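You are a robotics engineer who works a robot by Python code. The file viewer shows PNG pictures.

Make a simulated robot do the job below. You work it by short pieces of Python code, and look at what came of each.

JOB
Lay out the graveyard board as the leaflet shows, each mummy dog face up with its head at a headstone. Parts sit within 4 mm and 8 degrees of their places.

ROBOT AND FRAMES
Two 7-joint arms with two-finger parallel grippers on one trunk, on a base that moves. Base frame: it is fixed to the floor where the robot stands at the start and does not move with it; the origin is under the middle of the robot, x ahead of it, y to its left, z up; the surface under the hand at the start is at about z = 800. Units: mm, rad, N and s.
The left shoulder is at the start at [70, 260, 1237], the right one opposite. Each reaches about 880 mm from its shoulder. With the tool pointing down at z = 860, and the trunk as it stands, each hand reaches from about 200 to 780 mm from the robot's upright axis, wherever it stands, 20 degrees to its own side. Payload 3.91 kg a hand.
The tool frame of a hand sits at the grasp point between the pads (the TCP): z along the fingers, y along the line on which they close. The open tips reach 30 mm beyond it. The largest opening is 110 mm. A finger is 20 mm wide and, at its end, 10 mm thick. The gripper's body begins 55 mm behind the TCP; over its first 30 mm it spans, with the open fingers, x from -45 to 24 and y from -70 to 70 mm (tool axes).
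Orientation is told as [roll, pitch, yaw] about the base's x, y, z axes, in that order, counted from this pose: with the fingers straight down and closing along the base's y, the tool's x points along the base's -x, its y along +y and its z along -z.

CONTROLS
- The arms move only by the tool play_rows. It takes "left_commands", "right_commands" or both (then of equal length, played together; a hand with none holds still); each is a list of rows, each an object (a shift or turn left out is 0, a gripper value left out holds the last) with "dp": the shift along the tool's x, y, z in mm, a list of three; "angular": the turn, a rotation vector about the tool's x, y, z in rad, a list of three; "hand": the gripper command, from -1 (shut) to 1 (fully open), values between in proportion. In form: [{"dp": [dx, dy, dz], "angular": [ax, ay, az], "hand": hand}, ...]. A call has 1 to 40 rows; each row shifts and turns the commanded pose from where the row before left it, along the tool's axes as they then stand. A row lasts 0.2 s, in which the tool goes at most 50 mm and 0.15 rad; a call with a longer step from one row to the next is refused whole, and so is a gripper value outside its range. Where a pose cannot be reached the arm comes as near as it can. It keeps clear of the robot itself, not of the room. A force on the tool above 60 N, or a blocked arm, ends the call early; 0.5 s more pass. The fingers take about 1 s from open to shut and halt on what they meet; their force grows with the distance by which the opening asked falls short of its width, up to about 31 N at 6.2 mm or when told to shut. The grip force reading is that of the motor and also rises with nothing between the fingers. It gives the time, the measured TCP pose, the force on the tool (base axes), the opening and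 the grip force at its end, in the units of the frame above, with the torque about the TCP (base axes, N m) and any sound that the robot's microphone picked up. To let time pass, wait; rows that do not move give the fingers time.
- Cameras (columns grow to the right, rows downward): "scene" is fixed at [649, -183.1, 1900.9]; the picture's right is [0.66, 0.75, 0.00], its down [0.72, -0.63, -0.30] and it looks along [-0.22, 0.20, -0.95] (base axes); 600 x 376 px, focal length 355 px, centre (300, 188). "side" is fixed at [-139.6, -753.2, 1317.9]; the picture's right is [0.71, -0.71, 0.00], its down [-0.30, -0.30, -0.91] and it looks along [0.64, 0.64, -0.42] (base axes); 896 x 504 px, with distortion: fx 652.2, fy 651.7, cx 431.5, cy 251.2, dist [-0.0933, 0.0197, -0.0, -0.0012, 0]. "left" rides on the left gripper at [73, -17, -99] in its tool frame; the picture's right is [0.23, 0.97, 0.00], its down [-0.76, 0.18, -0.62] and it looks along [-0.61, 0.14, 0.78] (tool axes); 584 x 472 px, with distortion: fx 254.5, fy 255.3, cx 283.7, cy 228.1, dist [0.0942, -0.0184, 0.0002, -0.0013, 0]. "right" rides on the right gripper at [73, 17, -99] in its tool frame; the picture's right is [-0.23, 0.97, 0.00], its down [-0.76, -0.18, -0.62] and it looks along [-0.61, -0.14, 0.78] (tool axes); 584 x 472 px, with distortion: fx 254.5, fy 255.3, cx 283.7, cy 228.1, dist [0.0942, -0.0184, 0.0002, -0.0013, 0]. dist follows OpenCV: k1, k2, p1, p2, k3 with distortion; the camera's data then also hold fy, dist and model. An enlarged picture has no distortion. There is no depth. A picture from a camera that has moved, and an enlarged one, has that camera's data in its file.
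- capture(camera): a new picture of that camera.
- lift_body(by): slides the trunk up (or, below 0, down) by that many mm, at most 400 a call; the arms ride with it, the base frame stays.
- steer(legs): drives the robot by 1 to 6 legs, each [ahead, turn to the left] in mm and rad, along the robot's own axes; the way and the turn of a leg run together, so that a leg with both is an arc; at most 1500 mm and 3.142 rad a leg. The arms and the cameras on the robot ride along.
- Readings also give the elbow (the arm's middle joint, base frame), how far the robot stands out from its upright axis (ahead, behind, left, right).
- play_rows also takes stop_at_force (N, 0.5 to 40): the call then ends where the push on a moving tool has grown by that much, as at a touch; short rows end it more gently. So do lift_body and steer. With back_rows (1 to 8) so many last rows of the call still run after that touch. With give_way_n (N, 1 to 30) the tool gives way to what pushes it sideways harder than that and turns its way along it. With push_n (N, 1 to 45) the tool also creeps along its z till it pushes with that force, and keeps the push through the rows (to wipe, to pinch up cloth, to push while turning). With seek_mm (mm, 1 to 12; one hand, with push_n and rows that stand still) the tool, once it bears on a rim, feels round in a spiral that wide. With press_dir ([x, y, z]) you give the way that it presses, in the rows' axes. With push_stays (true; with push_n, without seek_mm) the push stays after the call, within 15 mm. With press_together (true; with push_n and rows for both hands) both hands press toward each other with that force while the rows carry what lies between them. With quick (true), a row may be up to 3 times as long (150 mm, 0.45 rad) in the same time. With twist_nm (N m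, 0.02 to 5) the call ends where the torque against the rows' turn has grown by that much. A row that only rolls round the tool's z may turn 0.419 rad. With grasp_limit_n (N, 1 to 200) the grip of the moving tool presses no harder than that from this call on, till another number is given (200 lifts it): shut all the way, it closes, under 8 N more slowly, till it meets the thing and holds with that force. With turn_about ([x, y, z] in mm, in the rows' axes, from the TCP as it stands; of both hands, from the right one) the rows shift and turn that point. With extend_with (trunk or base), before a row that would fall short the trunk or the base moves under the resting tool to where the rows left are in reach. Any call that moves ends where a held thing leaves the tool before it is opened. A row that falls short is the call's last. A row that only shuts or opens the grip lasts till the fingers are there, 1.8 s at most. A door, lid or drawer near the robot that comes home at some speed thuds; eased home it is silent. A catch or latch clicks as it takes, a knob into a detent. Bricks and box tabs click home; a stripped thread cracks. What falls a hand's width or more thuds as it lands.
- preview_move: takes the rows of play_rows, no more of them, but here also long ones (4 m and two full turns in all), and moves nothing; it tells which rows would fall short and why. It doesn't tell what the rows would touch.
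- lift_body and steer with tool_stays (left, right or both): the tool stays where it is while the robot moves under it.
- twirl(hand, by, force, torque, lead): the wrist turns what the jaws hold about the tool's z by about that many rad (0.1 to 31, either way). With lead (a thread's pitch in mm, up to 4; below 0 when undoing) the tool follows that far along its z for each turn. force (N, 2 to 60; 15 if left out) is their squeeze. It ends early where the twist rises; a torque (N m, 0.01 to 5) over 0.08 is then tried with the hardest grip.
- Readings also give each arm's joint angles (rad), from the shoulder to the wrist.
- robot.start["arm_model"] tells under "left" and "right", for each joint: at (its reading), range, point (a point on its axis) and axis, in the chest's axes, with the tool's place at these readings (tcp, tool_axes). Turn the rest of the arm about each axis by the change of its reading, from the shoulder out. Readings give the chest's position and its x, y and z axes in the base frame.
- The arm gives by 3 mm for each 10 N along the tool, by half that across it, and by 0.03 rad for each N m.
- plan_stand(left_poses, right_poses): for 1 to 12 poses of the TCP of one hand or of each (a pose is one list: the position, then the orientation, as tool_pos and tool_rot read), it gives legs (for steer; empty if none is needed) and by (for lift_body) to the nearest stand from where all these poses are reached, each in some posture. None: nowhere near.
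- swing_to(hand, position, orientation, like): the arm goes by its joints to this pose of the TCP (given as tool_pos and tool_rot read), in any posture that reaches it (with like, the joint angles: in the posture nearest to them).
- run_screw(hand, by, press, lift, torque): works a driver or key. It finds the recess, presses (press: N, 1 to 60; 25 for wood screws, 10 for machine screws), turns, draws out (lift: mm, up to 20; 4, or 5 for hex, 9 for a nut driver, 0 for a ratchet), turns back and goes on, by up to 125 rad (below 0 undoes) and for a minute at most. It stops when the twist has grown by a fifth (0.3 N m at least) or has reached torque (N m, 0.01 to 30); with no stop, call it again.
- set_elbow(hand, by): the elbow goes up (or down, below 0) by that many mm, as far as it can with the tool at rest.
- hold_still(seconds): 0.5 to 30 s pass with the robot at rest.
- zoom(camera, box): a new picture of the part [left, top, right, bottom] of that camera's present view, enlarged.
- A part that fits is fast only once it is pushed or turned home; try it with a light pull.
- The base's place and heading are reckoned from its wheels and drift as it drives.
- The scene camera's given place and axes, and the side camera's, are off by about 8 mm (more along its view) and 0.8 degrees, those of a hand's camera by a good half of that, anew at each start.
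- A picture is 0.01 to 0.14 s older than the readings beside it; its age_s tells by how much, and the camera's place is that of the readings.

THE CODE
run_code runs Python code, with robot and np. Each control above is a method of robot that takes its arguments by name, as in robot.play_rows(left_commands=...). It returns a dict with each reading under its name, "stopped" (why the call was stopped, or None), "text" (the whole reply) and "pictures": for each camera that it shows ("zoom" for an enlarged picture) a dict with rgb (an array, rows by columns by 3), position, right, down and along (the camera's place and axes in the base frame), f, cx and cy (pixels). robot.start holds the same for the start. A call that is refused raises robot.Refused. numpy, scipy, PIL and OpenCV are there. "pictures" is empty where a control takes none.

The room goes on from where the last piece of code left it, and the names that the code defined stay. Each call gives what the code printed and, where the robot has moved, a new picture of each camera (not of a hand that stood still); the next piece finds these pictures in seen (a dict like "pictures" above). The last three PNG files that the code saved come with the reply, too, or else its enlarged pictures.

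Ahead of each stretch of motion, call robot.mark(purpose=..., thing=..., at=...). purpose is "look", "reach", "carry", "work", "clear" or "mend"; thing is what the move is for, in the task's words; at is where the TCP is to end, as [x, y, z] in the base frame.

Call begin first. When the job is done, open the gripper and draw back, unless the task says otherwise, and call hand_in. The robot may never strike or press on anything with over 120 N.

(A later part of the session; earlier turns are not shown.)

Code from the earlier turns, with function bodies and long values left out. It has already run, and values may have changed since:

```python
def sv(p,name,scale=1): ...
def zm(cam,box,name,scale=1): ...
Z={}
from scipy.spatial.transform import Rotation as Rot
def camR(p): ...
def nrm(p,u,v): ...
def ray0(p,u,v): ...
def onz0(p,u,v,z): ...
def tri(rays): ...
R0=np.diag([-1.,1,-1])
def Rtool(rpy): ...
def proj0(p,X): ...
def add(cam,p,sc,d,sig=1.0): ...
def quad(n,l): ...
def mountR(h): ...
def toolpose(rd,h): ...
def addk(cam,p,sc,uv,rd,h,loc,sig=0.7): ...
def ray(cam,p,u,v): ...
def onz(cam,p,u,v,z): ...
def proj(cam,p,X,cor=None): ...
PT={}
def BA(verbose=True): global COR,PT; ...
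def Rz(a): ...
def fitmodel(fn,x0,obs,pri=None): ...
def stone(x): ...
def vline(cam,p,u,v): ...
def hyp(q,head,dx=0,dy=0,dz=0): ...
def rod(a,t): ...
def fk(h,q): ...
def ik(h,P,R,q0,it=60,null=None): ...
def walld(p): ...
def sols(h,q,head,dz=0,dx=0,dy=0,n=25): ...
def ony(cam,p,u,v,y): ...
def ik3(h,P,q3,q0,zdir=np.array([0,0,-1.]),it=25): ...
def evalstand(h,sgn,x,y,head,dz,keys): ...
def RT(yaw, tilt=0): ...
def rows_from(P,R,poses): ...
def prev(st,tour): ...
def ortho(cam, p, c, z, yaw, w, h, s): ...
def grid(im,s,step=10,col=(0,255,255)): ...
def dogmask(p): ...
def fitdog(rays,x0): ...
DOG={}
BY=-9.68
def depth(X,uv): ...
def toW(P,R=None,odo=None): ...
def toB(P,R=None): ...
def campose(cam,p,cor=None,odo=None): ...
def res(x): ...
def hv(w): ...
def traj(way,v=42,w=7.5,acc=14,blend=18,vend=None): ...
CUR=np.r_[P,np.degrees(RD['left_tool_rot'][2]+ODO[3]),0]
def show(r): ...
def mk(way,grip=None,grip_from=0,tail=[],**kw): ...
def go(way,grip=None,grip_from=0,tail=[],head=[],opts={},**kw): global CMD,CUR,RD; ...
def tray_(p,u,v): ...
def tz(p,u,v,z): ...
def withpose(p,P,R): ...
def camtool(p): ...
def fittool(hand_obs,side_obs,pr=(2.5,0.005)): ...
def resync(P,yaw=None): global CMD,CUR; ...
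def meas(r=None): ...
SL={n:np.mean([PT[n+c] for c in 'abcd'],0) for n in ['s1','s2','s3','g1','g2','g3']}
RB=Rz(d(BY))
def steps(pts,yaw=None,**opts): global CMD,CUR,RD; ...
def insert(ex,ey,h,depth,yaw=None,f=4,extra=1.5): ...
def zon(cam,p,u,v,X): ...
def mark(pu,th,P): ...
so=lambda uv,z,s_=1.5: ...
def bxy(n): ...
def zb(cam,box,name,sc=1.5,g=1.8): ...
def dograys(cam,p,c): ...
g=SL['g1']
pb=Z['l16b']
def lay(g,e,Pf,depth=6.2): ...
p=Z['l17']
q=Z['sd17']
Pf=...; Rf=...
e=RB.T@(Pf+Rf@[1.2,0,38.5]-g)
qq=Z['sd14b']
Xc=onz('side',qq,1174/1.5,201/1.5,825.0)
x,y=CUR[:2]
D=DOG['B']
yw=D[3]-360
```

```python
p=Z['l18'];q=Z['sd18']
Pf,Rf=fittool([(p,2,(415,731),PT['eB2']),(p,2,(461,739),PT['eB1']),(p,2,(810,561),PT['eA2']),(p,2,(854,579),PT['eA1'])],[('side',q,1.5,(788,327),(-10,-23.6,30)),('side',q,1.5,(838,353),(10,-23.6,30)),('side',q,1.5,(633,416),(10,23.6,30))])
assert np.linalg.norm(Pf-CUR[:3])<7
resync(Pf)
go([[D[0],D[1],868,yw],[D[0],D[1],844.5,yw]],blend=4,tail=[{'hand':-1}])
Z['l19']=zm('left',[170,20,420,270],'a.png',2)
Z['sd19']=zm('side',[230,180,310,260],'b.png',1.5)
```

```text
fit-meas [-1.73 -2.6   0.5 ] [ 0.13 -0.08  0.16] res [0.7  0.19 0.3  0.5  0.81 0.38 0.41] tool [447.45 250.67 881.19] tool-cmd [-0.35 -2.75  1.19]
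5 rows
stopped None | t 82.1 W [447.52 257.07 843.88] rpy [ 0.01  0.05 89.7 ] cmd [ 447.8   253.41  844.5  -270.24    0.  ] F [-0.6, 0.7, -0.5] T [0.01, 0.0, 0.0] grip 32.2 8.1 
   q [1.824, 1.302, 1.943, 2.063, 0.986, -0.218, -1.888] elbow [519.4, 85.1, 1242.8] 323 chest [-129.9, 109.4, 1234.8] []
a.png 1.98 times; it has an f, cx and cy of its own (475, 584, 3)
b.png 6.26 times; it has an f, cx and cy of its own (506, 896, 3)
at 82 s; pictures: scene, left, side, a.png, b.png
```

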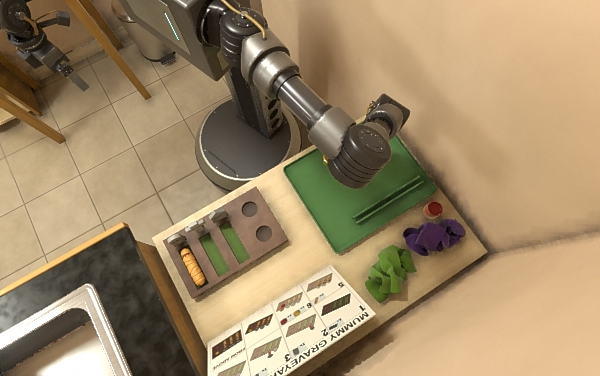

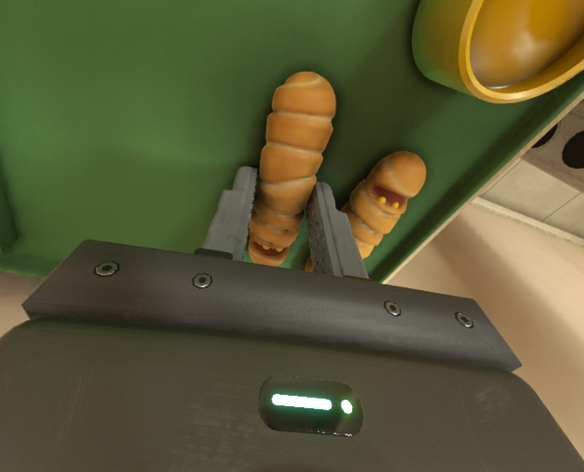

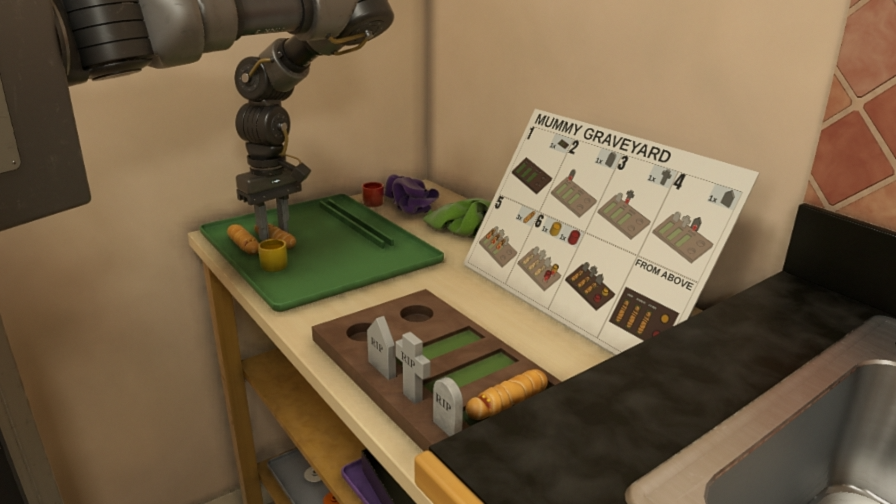

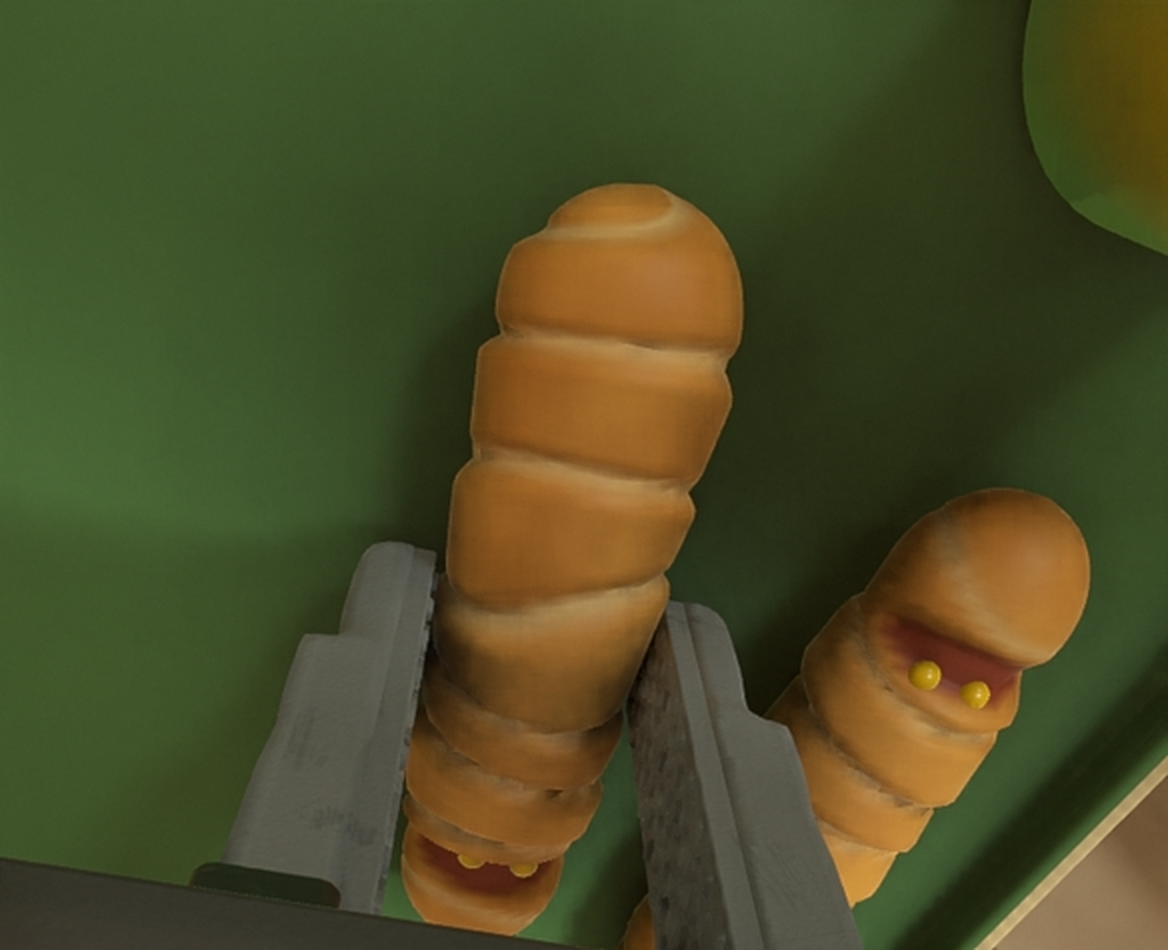

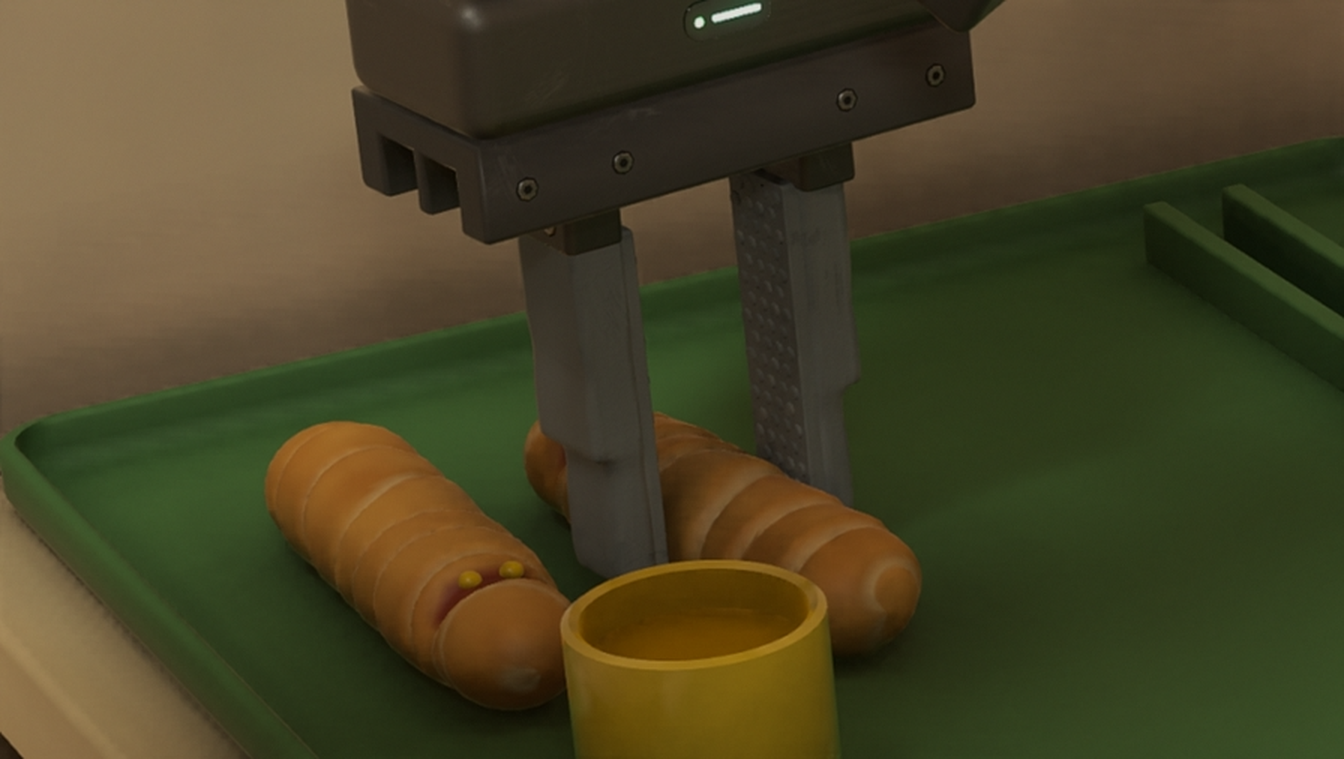

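```python
p=Z['l19'];print(tz(p,470/2,858/2,16.3),tz(p,523/2,868/2,16.3))
g=SL['g2'];yw=BY-180
mark('carry','second mummy dog',[g[0],g[1],858])
go([[CUR[0],CUR[1],905,CUR[3]],[440,-160,908,yw-6],[g[0],g[1]-2,894,yw],[g[0],g[1]-2,869,yw]],blend=12)
Z['l20']=zm('left',[170,20,420,270],'a.png',2)
Z['sd20']=zm('side',[410,310,540,410],'b.png',1.5)
Z['l20b']=zm('left',[20,0,370,280],'c.png',2)
```

```text
[-35.06  -3.07  16.3 ] [-35.33   5.73  16.3 ]
20 rows
stopped None | t 86.5 W [ 377.58 -309.94  868.3 ] rpy [  0.17  -0.31 169.97] cmd [ 378.53 -309.9   869.   -189.68    0.  ] F [-0.2, 0.0, -0.4] T [0.01, 0.0, -0.01] grip 32.2 7.8 
   q [1.735, -0.096, 2.241, 1.686, 0.909, 0.091, 1.236] elbow [195.6, -283.9, 1273.7] 742 chest [-130.3, 109.0, 1231.7] []
a.png 1.98 times; it has an f, cx and cy of its own (475, 584, 3)
b.png 4.99 times; it has an f, cx and cy of its own (506, 896, 3)
c.png 1.77 times; it has an f, cx and cy of its own (475, 584, 3)
at 86 s; pictures: scene, left, side, a.png, b.png, c.png
```

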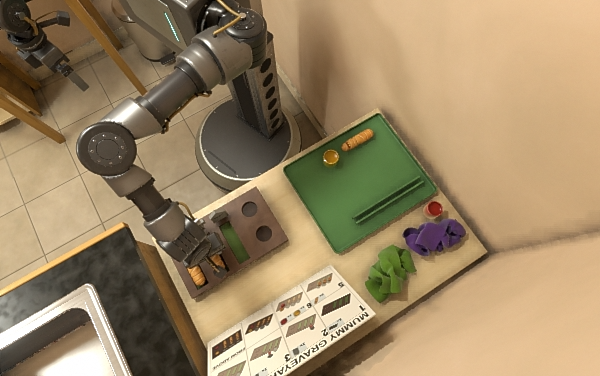

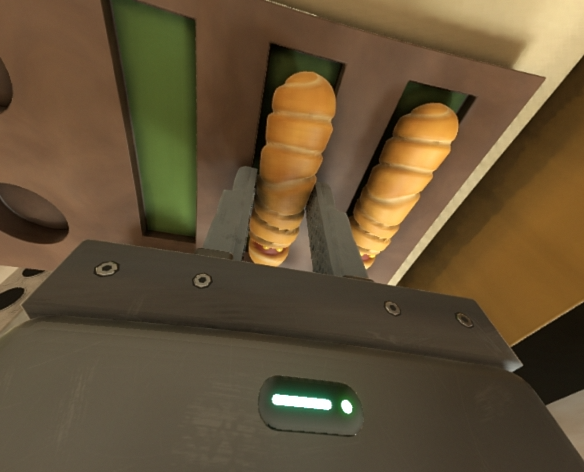

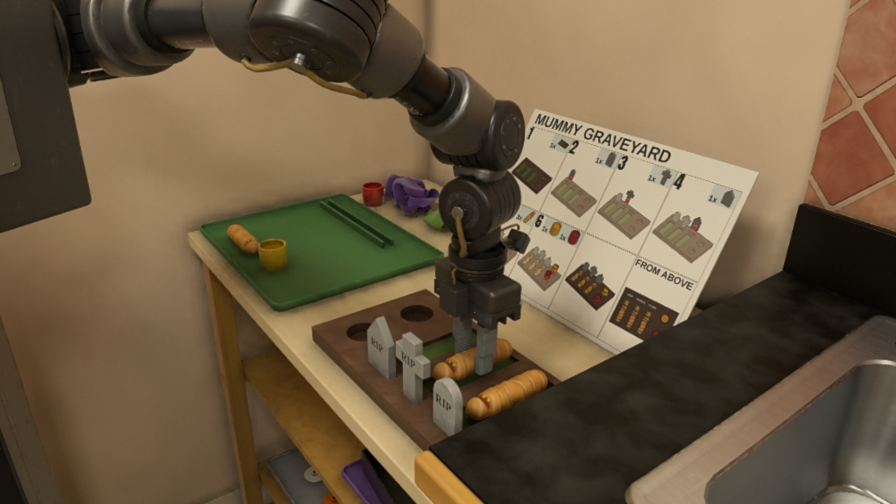

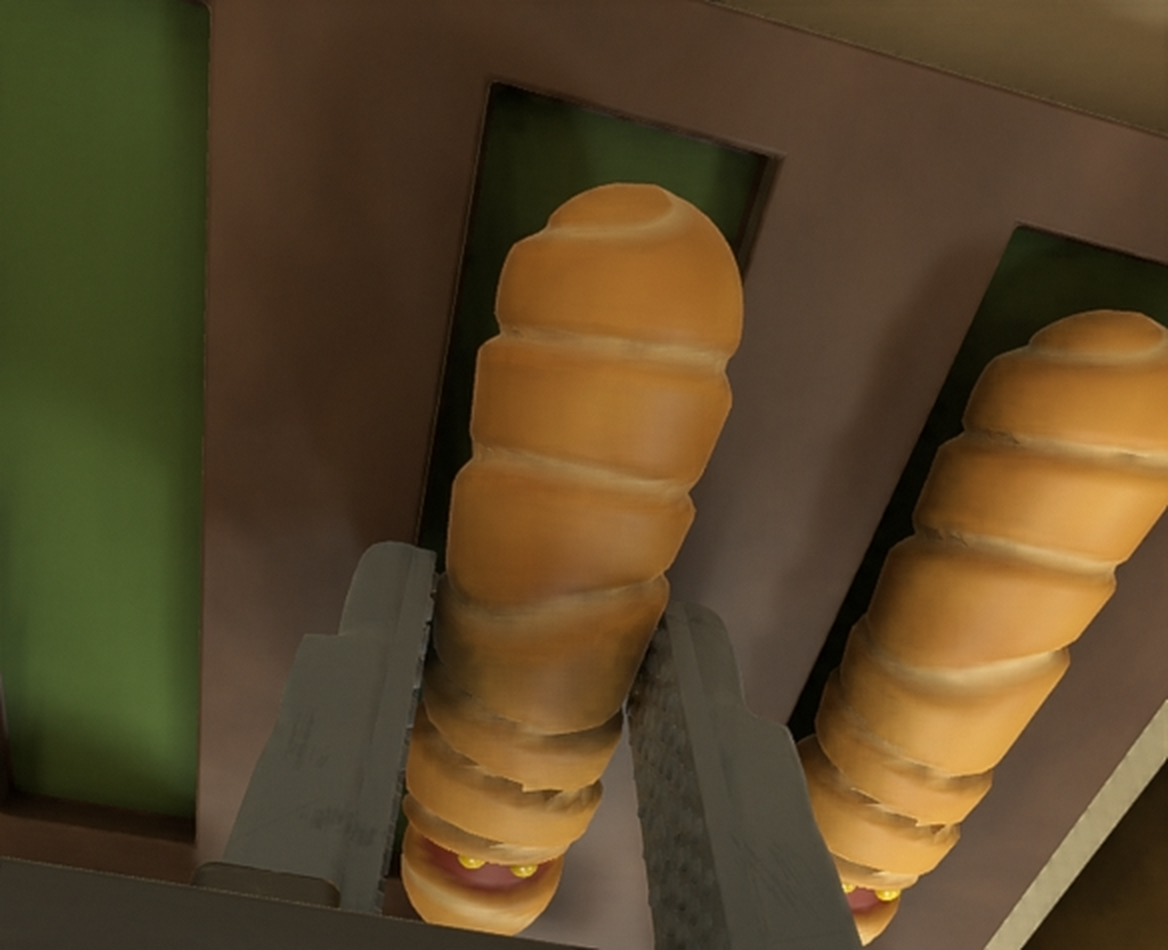

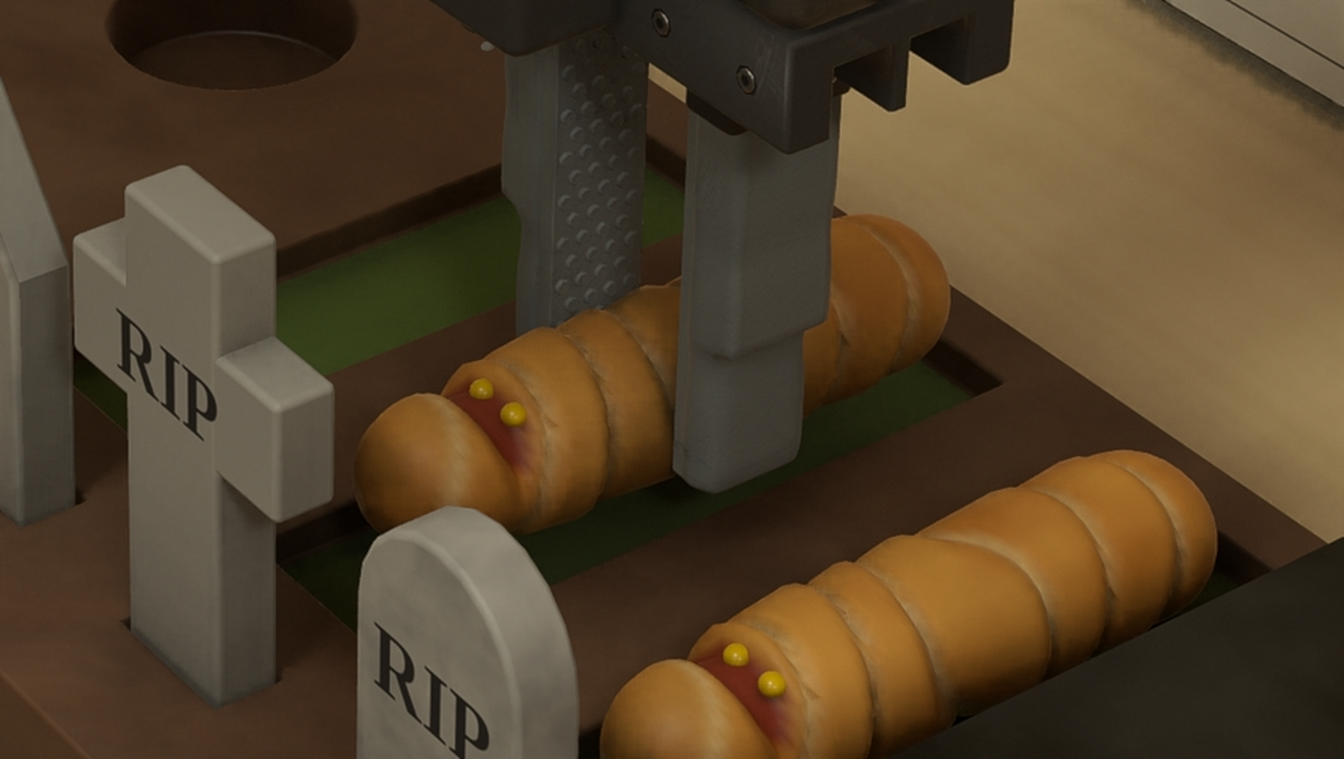

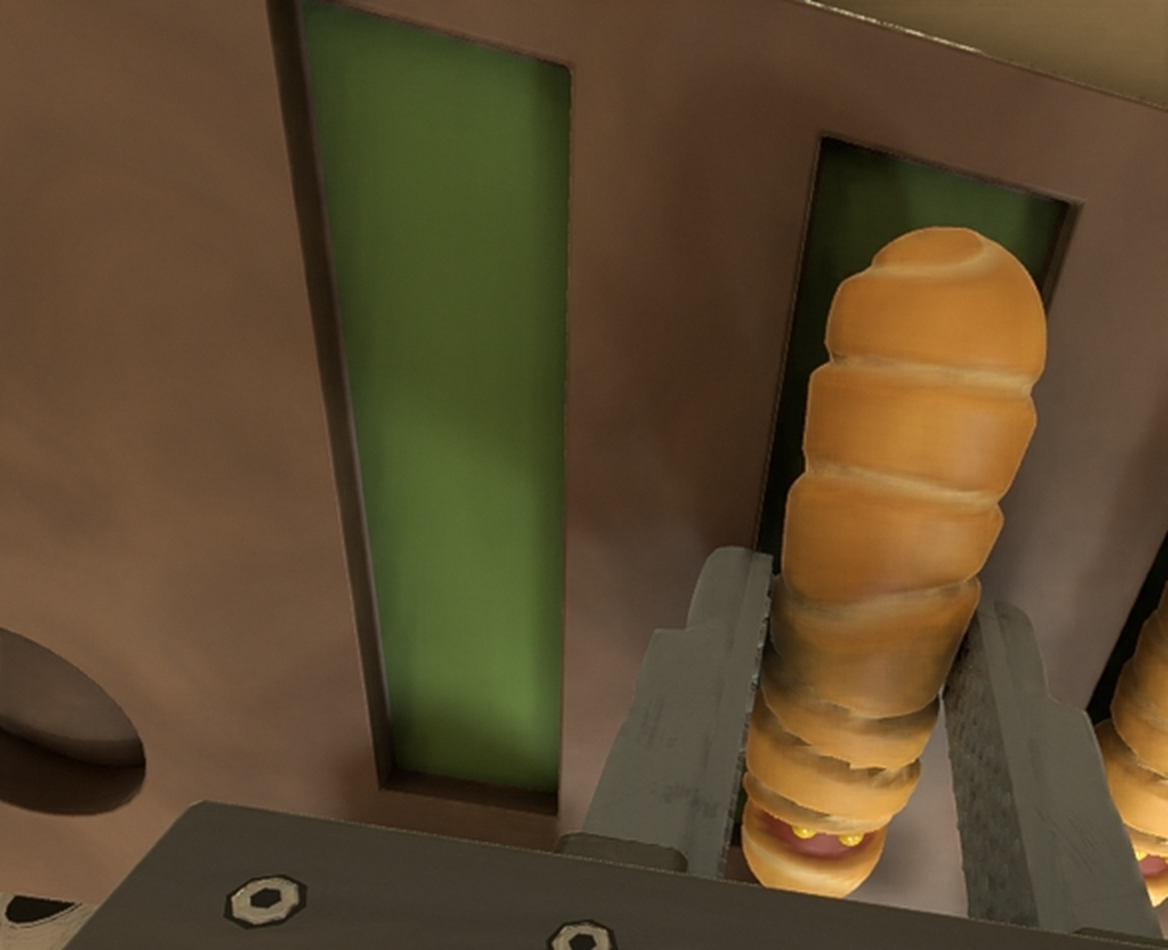

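```python
p=Z['l20'];q=Z['sd20'];pb=Z['l20b']
Pf,Rf=fittool([(p,2,(489,77),PT['g2c']),(p,2,(786,155),PT['g2d']),(p,2,(1017,222),PT['g1c']),(pb,2,(574,64),PT['g3d']),(pb,2,(559,817),PT['g3a']),(pb,2,(377,790),PT['g3b'])],[('side',q,1.5,(513,414),(-35.3,5.7,16.3)),('side',q,1.5,(481,389),(-35.1,-3.0,16.3)),('side',q,1.5,(673,468),(-10,16.6,30))])
e=RB.T@(Pf+Rf@[-0.1,0,39.4]-g);print('dog bottom vs grave',e,np.degrees(Rot.from_matrix(Rf@R0).as_euler('xyz')))
assert np.abs(e).max()<7
def lay(g,e,Pf):
    resync(Pf);c=CUR[:3]-RB@[e[0],e[1],0];h=e[2]
    steps([c+[0,0,z] for z in (-1.5,-h*0.5-2.2,-h-3.5,-h-5.5,-h-6.8,-h-7.9,-h-9)],stop_at_force=2.5)
lay(g,e,Pf)
Z['l21']=zm('left',[170,20,420,270],'a.png',2)
Z['sd21']=zm('side',[410,310,540,410],'b.png',1.5)
```

```text
fit-meas [2.01 0.33 0.27] [-0.34 -0.09  0.43] res [0.57 0.87 0.47 0.67 0.31 0.71 0.57 0.42 0.51] tool [ 379.59 -309.61  868.57] tool-cmd [ 1.06  0.29 -0.43]
dog bottom vs grave [ 1.12 -1.85  3.92] [  0.49  -0.16 170.39]
stopped stopped in row 7 (left hand): the force on the tool changed by as much as was asked; the commanded pose now lies on the row's line, as far along as the tool got | t 88.3 W [ 376.87 -306.14  857.68] rpy [  0.16  -0.3  169.91] cmd [ 378.87 -305.81  857.94 -189.68    0.  ] F [-0.5, 0.4, 0.7] T [0.0, 0.03, 0.01] grip 32.2 8.7 
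   q [1.712, -0.094, 2.248, 1.682, 0.902, 0.072, 1.237] elbow [195.9, -286.1, 1265.0] 744 chest [-130.6, 108.9, 1231.7] []
moved [ -1.34   3.63 -10.62]
a.png 1.98 times; it has an f, cx and cy of its own (475, 584, 3)
b.png 4.99 times; it has an f, cx and cy of its own (506, 896, 3)
at 88 s; pictures: scene, left, side, a.png, b.png
```

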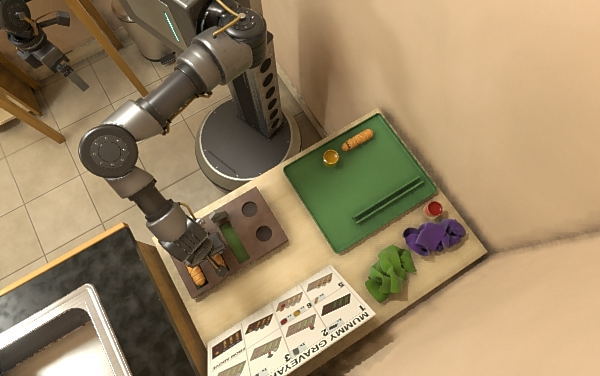

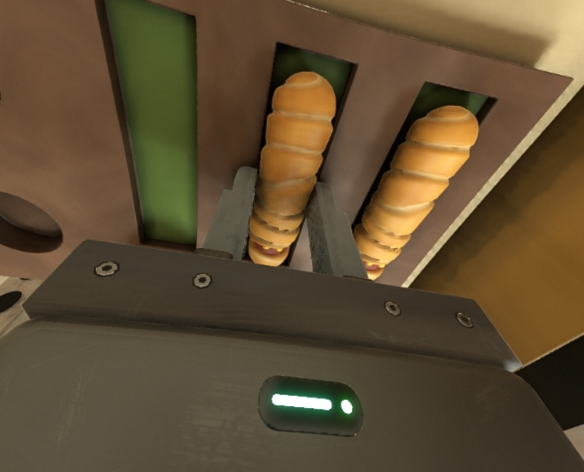

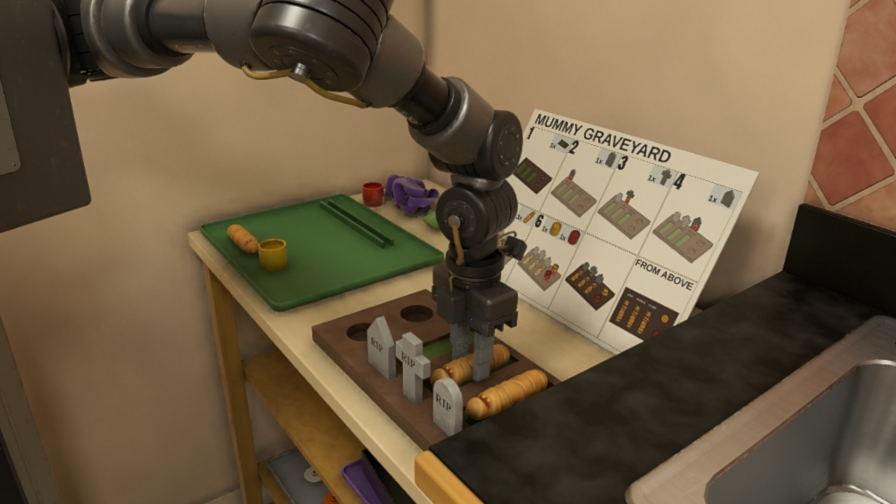

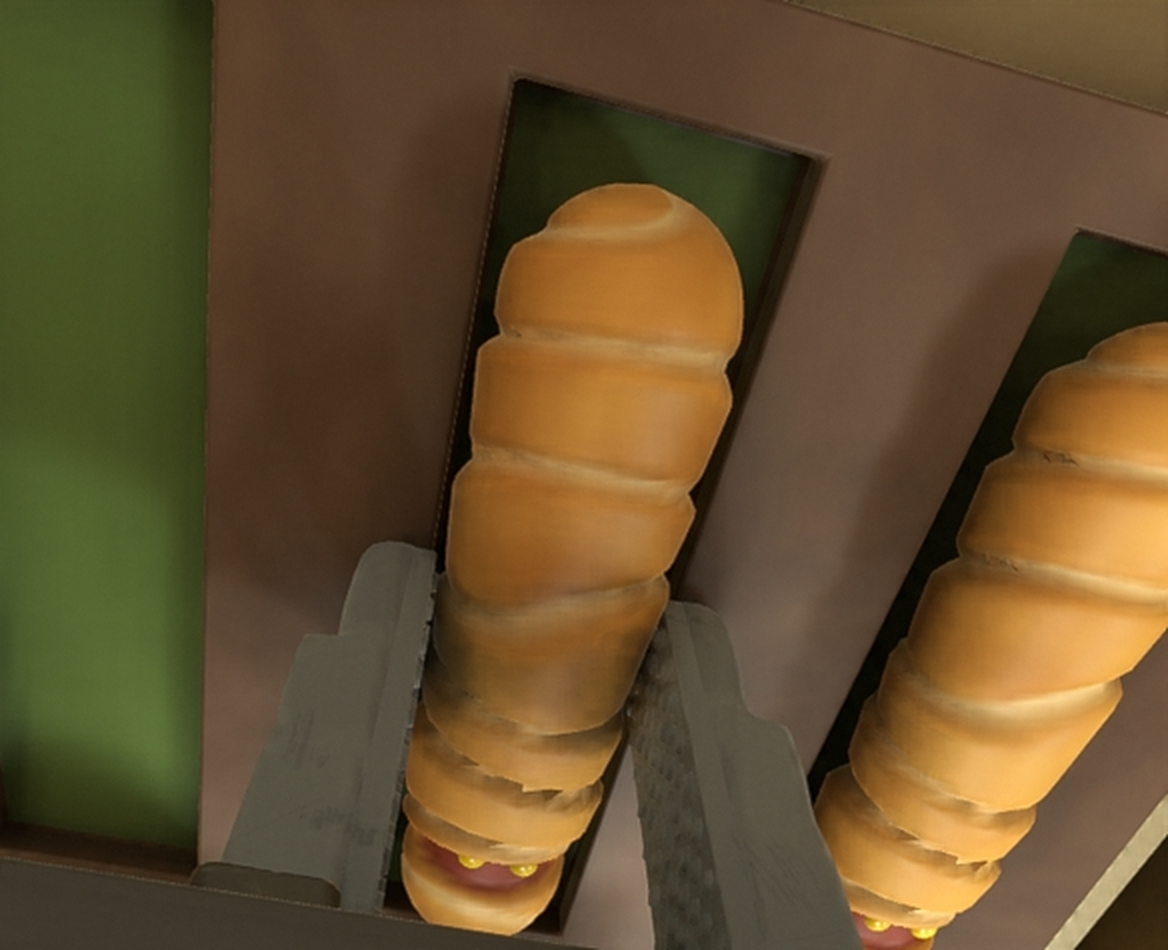

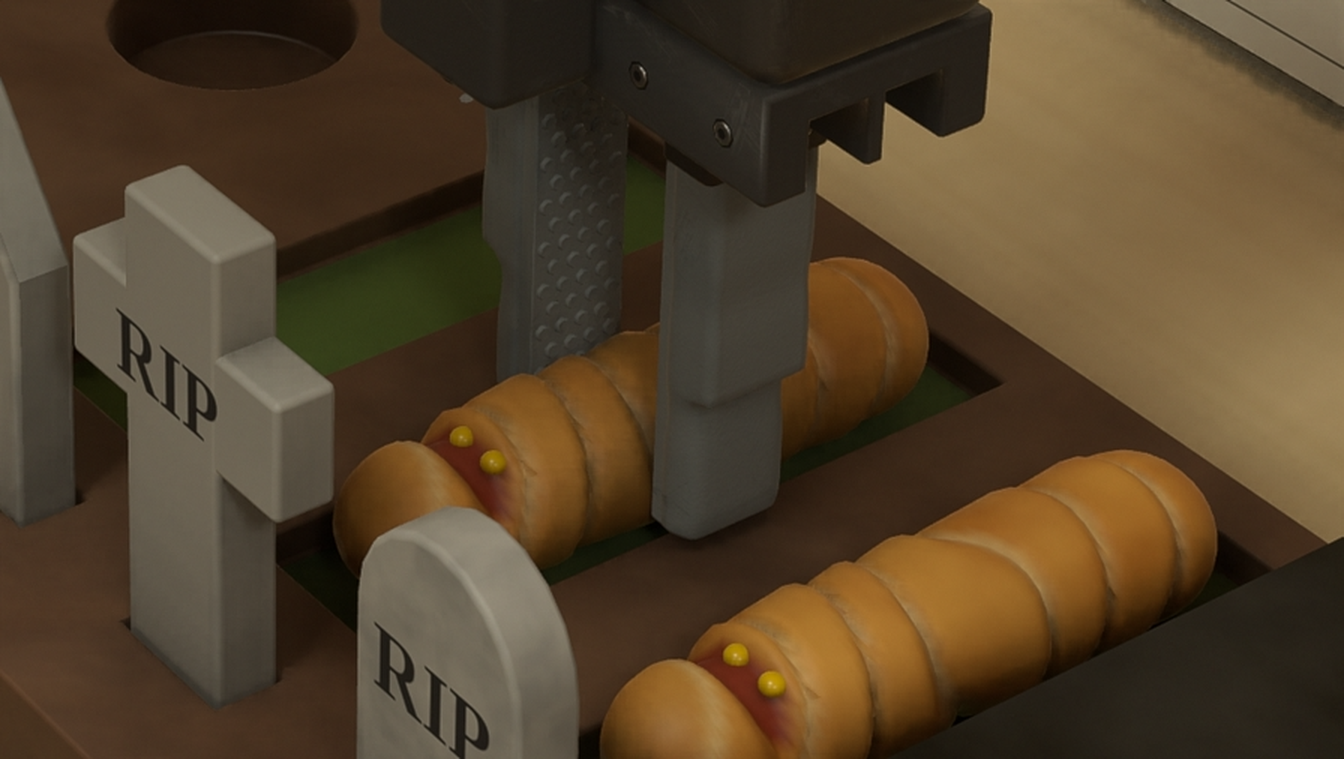

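```python
p=Z['l21'];q=Z['sd21']
Pf,Rf=fittool([(p,2,(511,70),PT['g2c']),(p,2,(831,158),PT['g2d']),(p,2,(1077,226),PT['g1c']),(p,2,(567,934),PT['g2a'])],[('side',q,1.5,(493,462),(-35.3,5.7,16.3)),('side',q,1.5,(461,437),(-35.1,-3.0,16.3)),('side',q,1.5,(652,515),(-10,16.6,30))])
e=RB.T@(Pf+Rf@[-0.1,0,39.4]-g);print('dog bottom vs grave',e)
def eyeoff(q,a,b,g,s_=1.5): return RB.T@((onz('side',q,a[0]/s_,a[1]/s_,841.6)+onz('side',q,b[0]/s_,b[1]/s_,841.6))/2-g)-[-35.1,-1.3,0]
print(eyeoff(q,(493,462),(461,437),g),eyeoff(q,(771,684),(736,655),SL['g1']))
assert np.linalg.norm(e[:2])<2.3
resync(Pf)
x,y=CUR[:2]
mark('clear','second mummy dog',[x,y,900])
go([[x,y,900,CUR[3]]],head=[{'hand':hv(46)}])
D=DOG['A'];yw=D[3]-360
mark('reach','third mummy dog',[D[0],D[1],844.5])
go([[450,-100,912,-225],[430,130,912,-265],[D[0],D[1],902,yw],[D[0],D[1]+1,880,yw]],blend=12)
Z['l22']=zm('left',[170,30,450,270],'a.png',2)
Z['sd22']=zm('side',[200,180,280,260],'b.png',1.5)
Z['sd22b']=zm('side',[410,310,570,430],'c.png',1.5)
```

```text
fit-meas [ 1.67 -0.44  0.28] [ 0.04 -0.04 -0.  ] res [0.98 0.95 0.63 0.76 0.67 0.35 0.62] tool [ 378.53 -306.59  857.96] tool-cmd [-0.34 -0.77  0.02]
dog bottom vs grave [-0.5   1.22 -6.69]
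[ 0.39  1.74 16.35] [ 0.88  0.81 16.36]
5 rows
stopped None | t 90.5 W [ 375.83 -306.36  899.93] rpy [  0.13  -0.27 170.04] cmd [ 378.53 -306.59  900.   -189.68    0.  ] F [0.3, 1.7, -0.2] T [-0.01, 0.0, 0.0] grip 46.5 0.0 
   q [1.796, -0.117, 2.204, 1.745, 0.942, 0.12, 1.206] elbow [186.0, -278.9, 1300.3] 739 chest [-130.6, 108.8, 1231.7] []
19 rows
stopped None | t 94.6 W [394.48 280.04 878.95] rpy [ 0.01 -0.01 79.74] cmd [ 394.22  277.49  880.   -279.92    0.  ] F [-0.1, 0.0, 0.0] T [0.01, 0.01, -0.04] grip 46.5 0.1 
   q [1.852, 1.377, 1.751, 2.239, 1.173, -0.234, -2.337] elbow [515.7, 111.8, 1239.1] 298 chest [-130.4, 108.9, 1232.0] []
a.png 2.06 times; it has an f, cx and cy of its own (475, 584, 3)
b.png 6.24 times; it has an f, cx and cy of its own (506, 896, 3)
c.png 4.14 times; it has an f, cx and cy of its own (506, 896, 3)
at 95 s; pictures: scene, left, side, a.png, b.png, c.png
```

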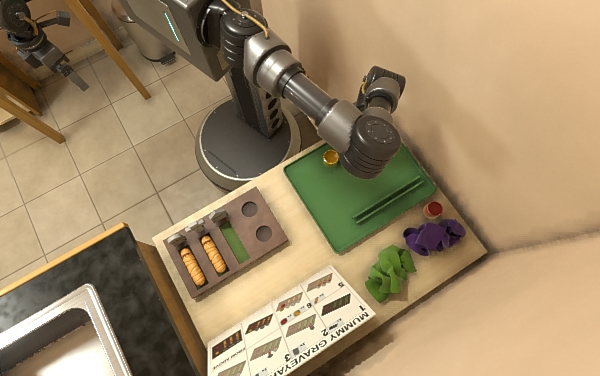

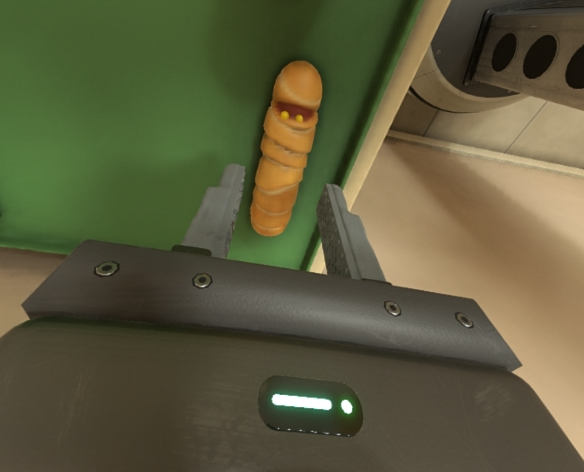

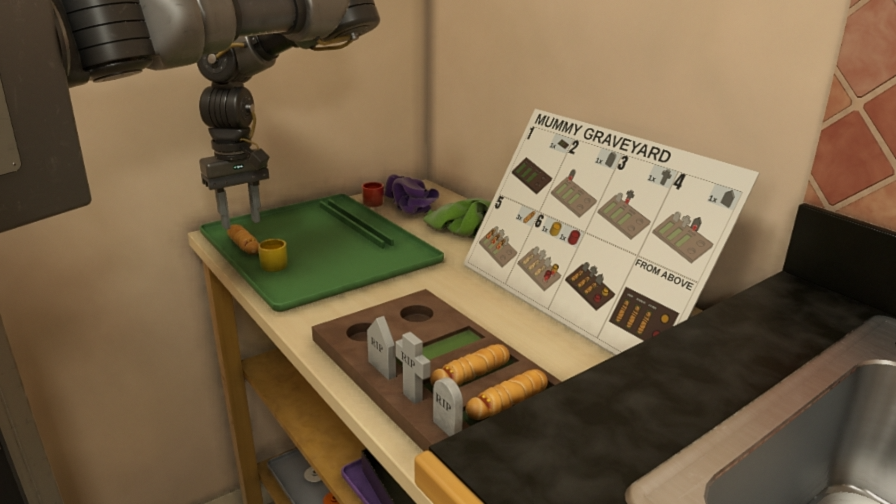

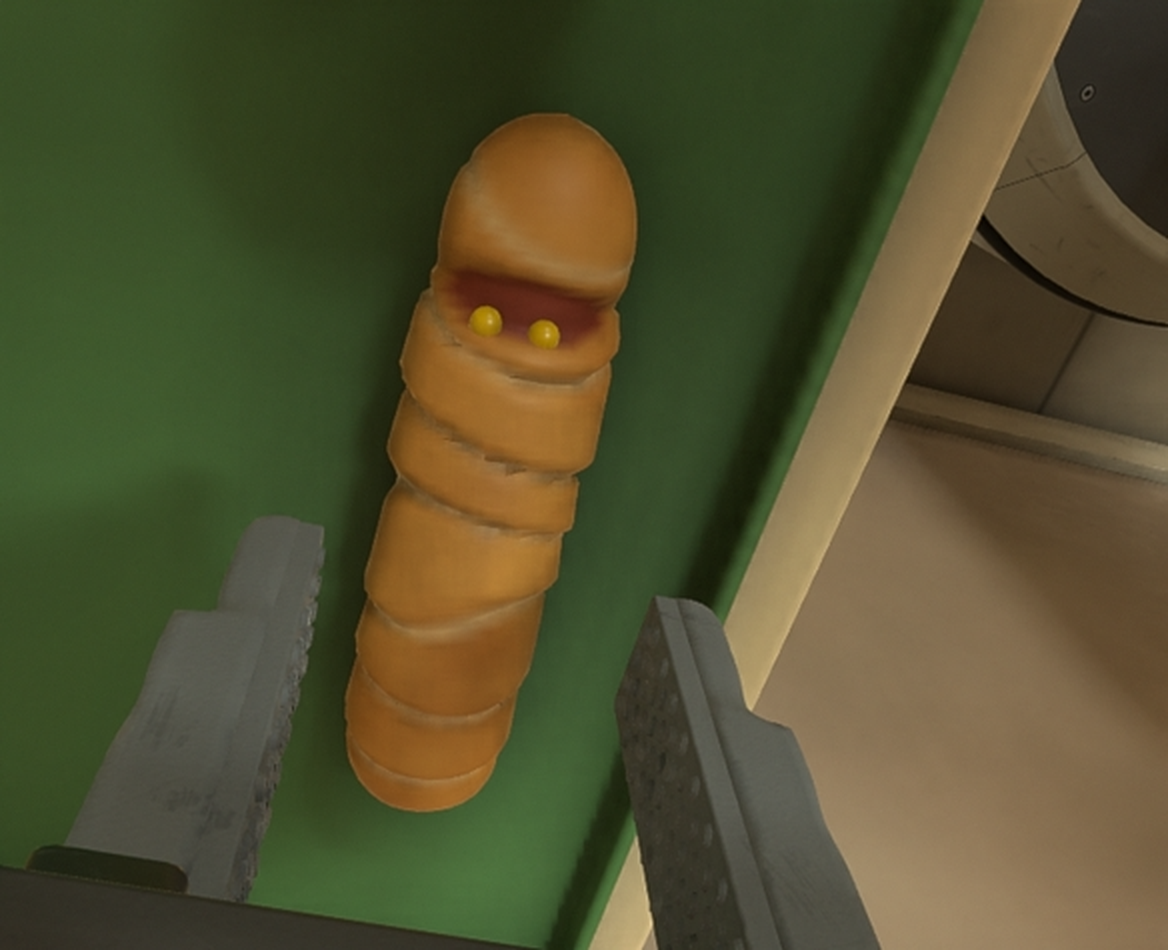

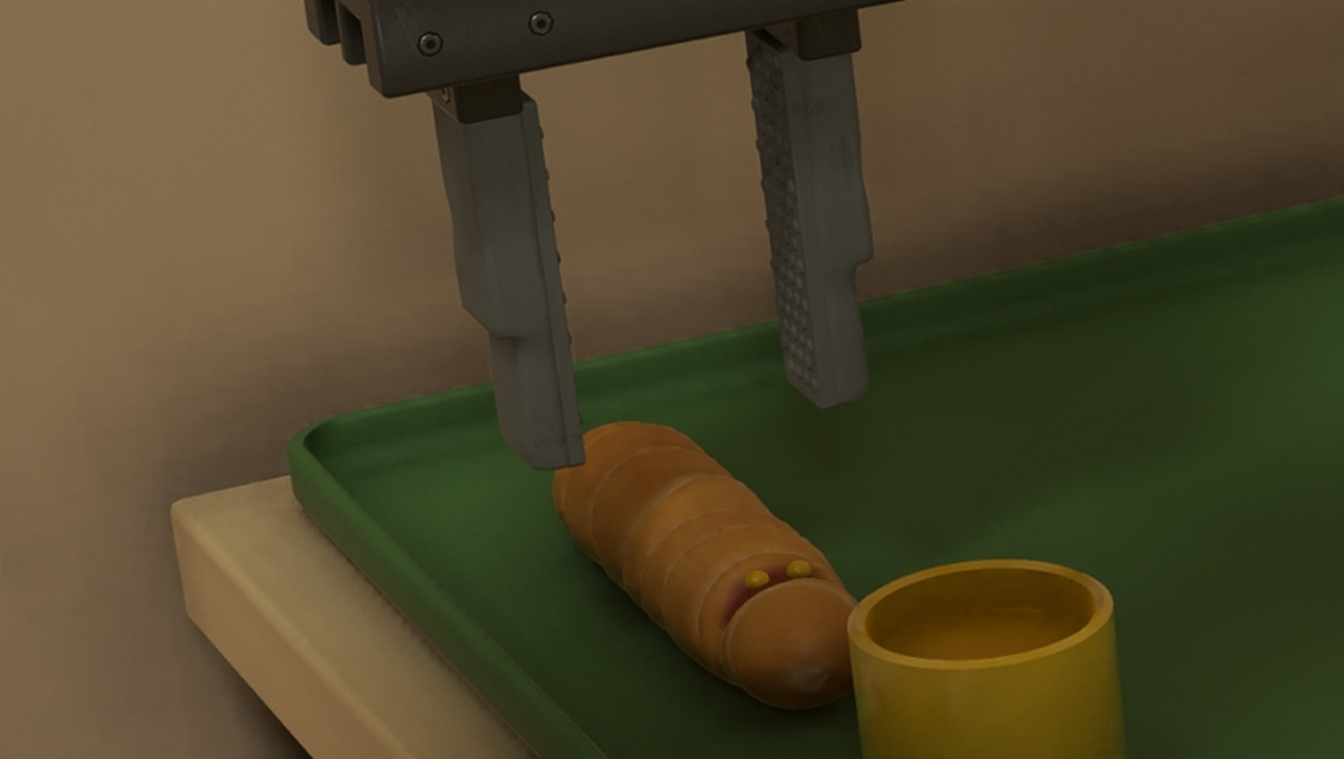

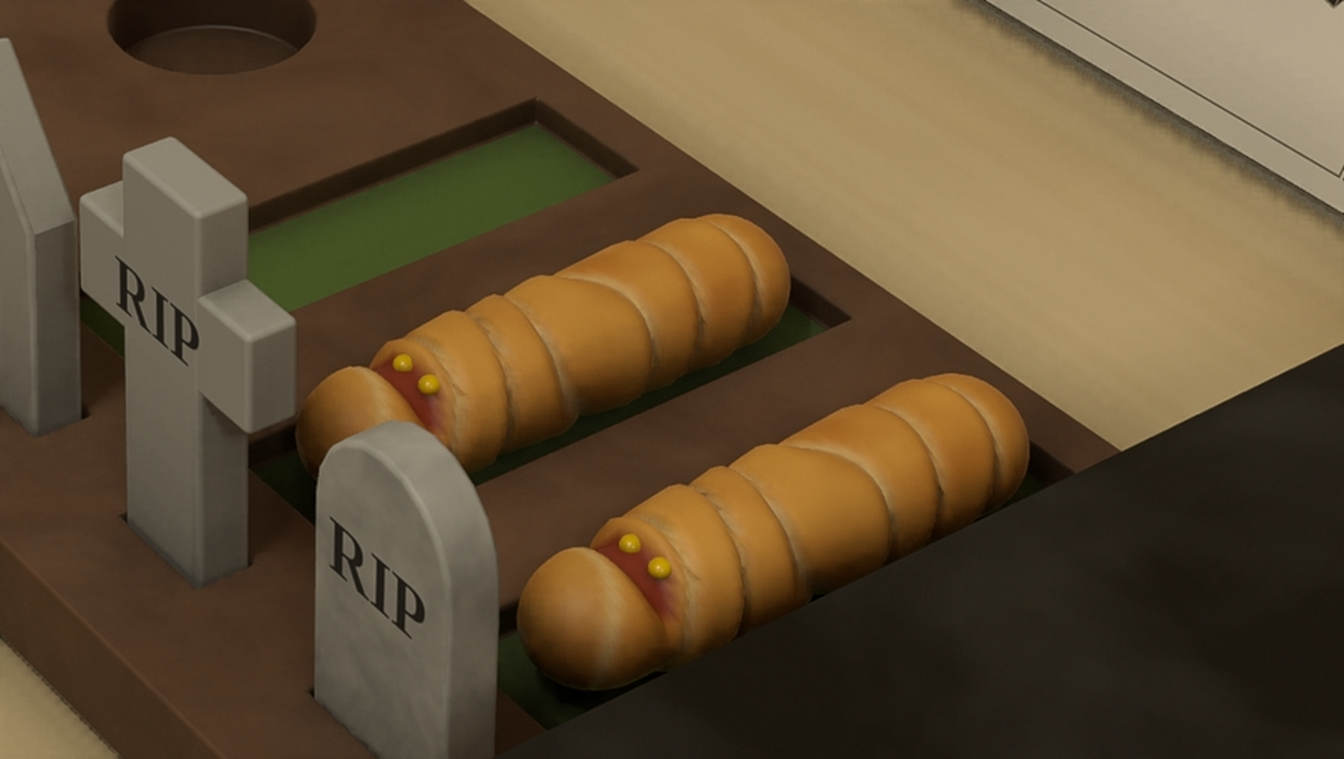

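```python
p=Z['l22'];q=Z['sd22']
Pf,Rf=fittool([(p,2,(486,321),PT['eA2']),(p,2,(544,334),PT['eA1'])],[('side',q,1.5,(786,379),(-10,-23.6,30)),('side',q,1.5,(821,409),(10,-23.6,30)),('side',q,1.5,(586,463),(10,23.6,30))])
assert np.linalg.norm(Pf-CUR[:3])<7
resync(Pf)
go([[D[0],D[1],868,yw],[D[0],D[1],844.5,yw]],blend=4,tail=[{'hand':-1}])
Z['l23']=zm('left',[170,20,420,270],'a.png',2)
```

```text
fit-meas [-1.27 -3.26 -0.35] [-0.09 -0.06  0.05] res [0.25 0.25 0.23 0.31 0.39] tool [393.21 276.78 878.59] tool-cmd [-1.01 -0.71 -1.41]
5 rows
stopped None | t 97.6 W [395.73 277.95 844.49] rpy [-0.1   0.01 79.82] cmd [ 394.22  276.49  844.5  -279.92    0.  ] F [-0.4, 0.5, 0.5] T [0.0, 0.0, -0.02] grip 32.2 8.4 
   q [1.899, 1.419, 1.854, 2.175, 1.028, -0.288, -2.279] elbow [514.9, 129.1, 1237.5] 281 chest [-130.4, 109.0, 1232.0] []
a.png 1.98 times; it has an f, cx and cy of its own (475, 584, 3)
at 98 s; pictures: scene, left, side, a.png
```

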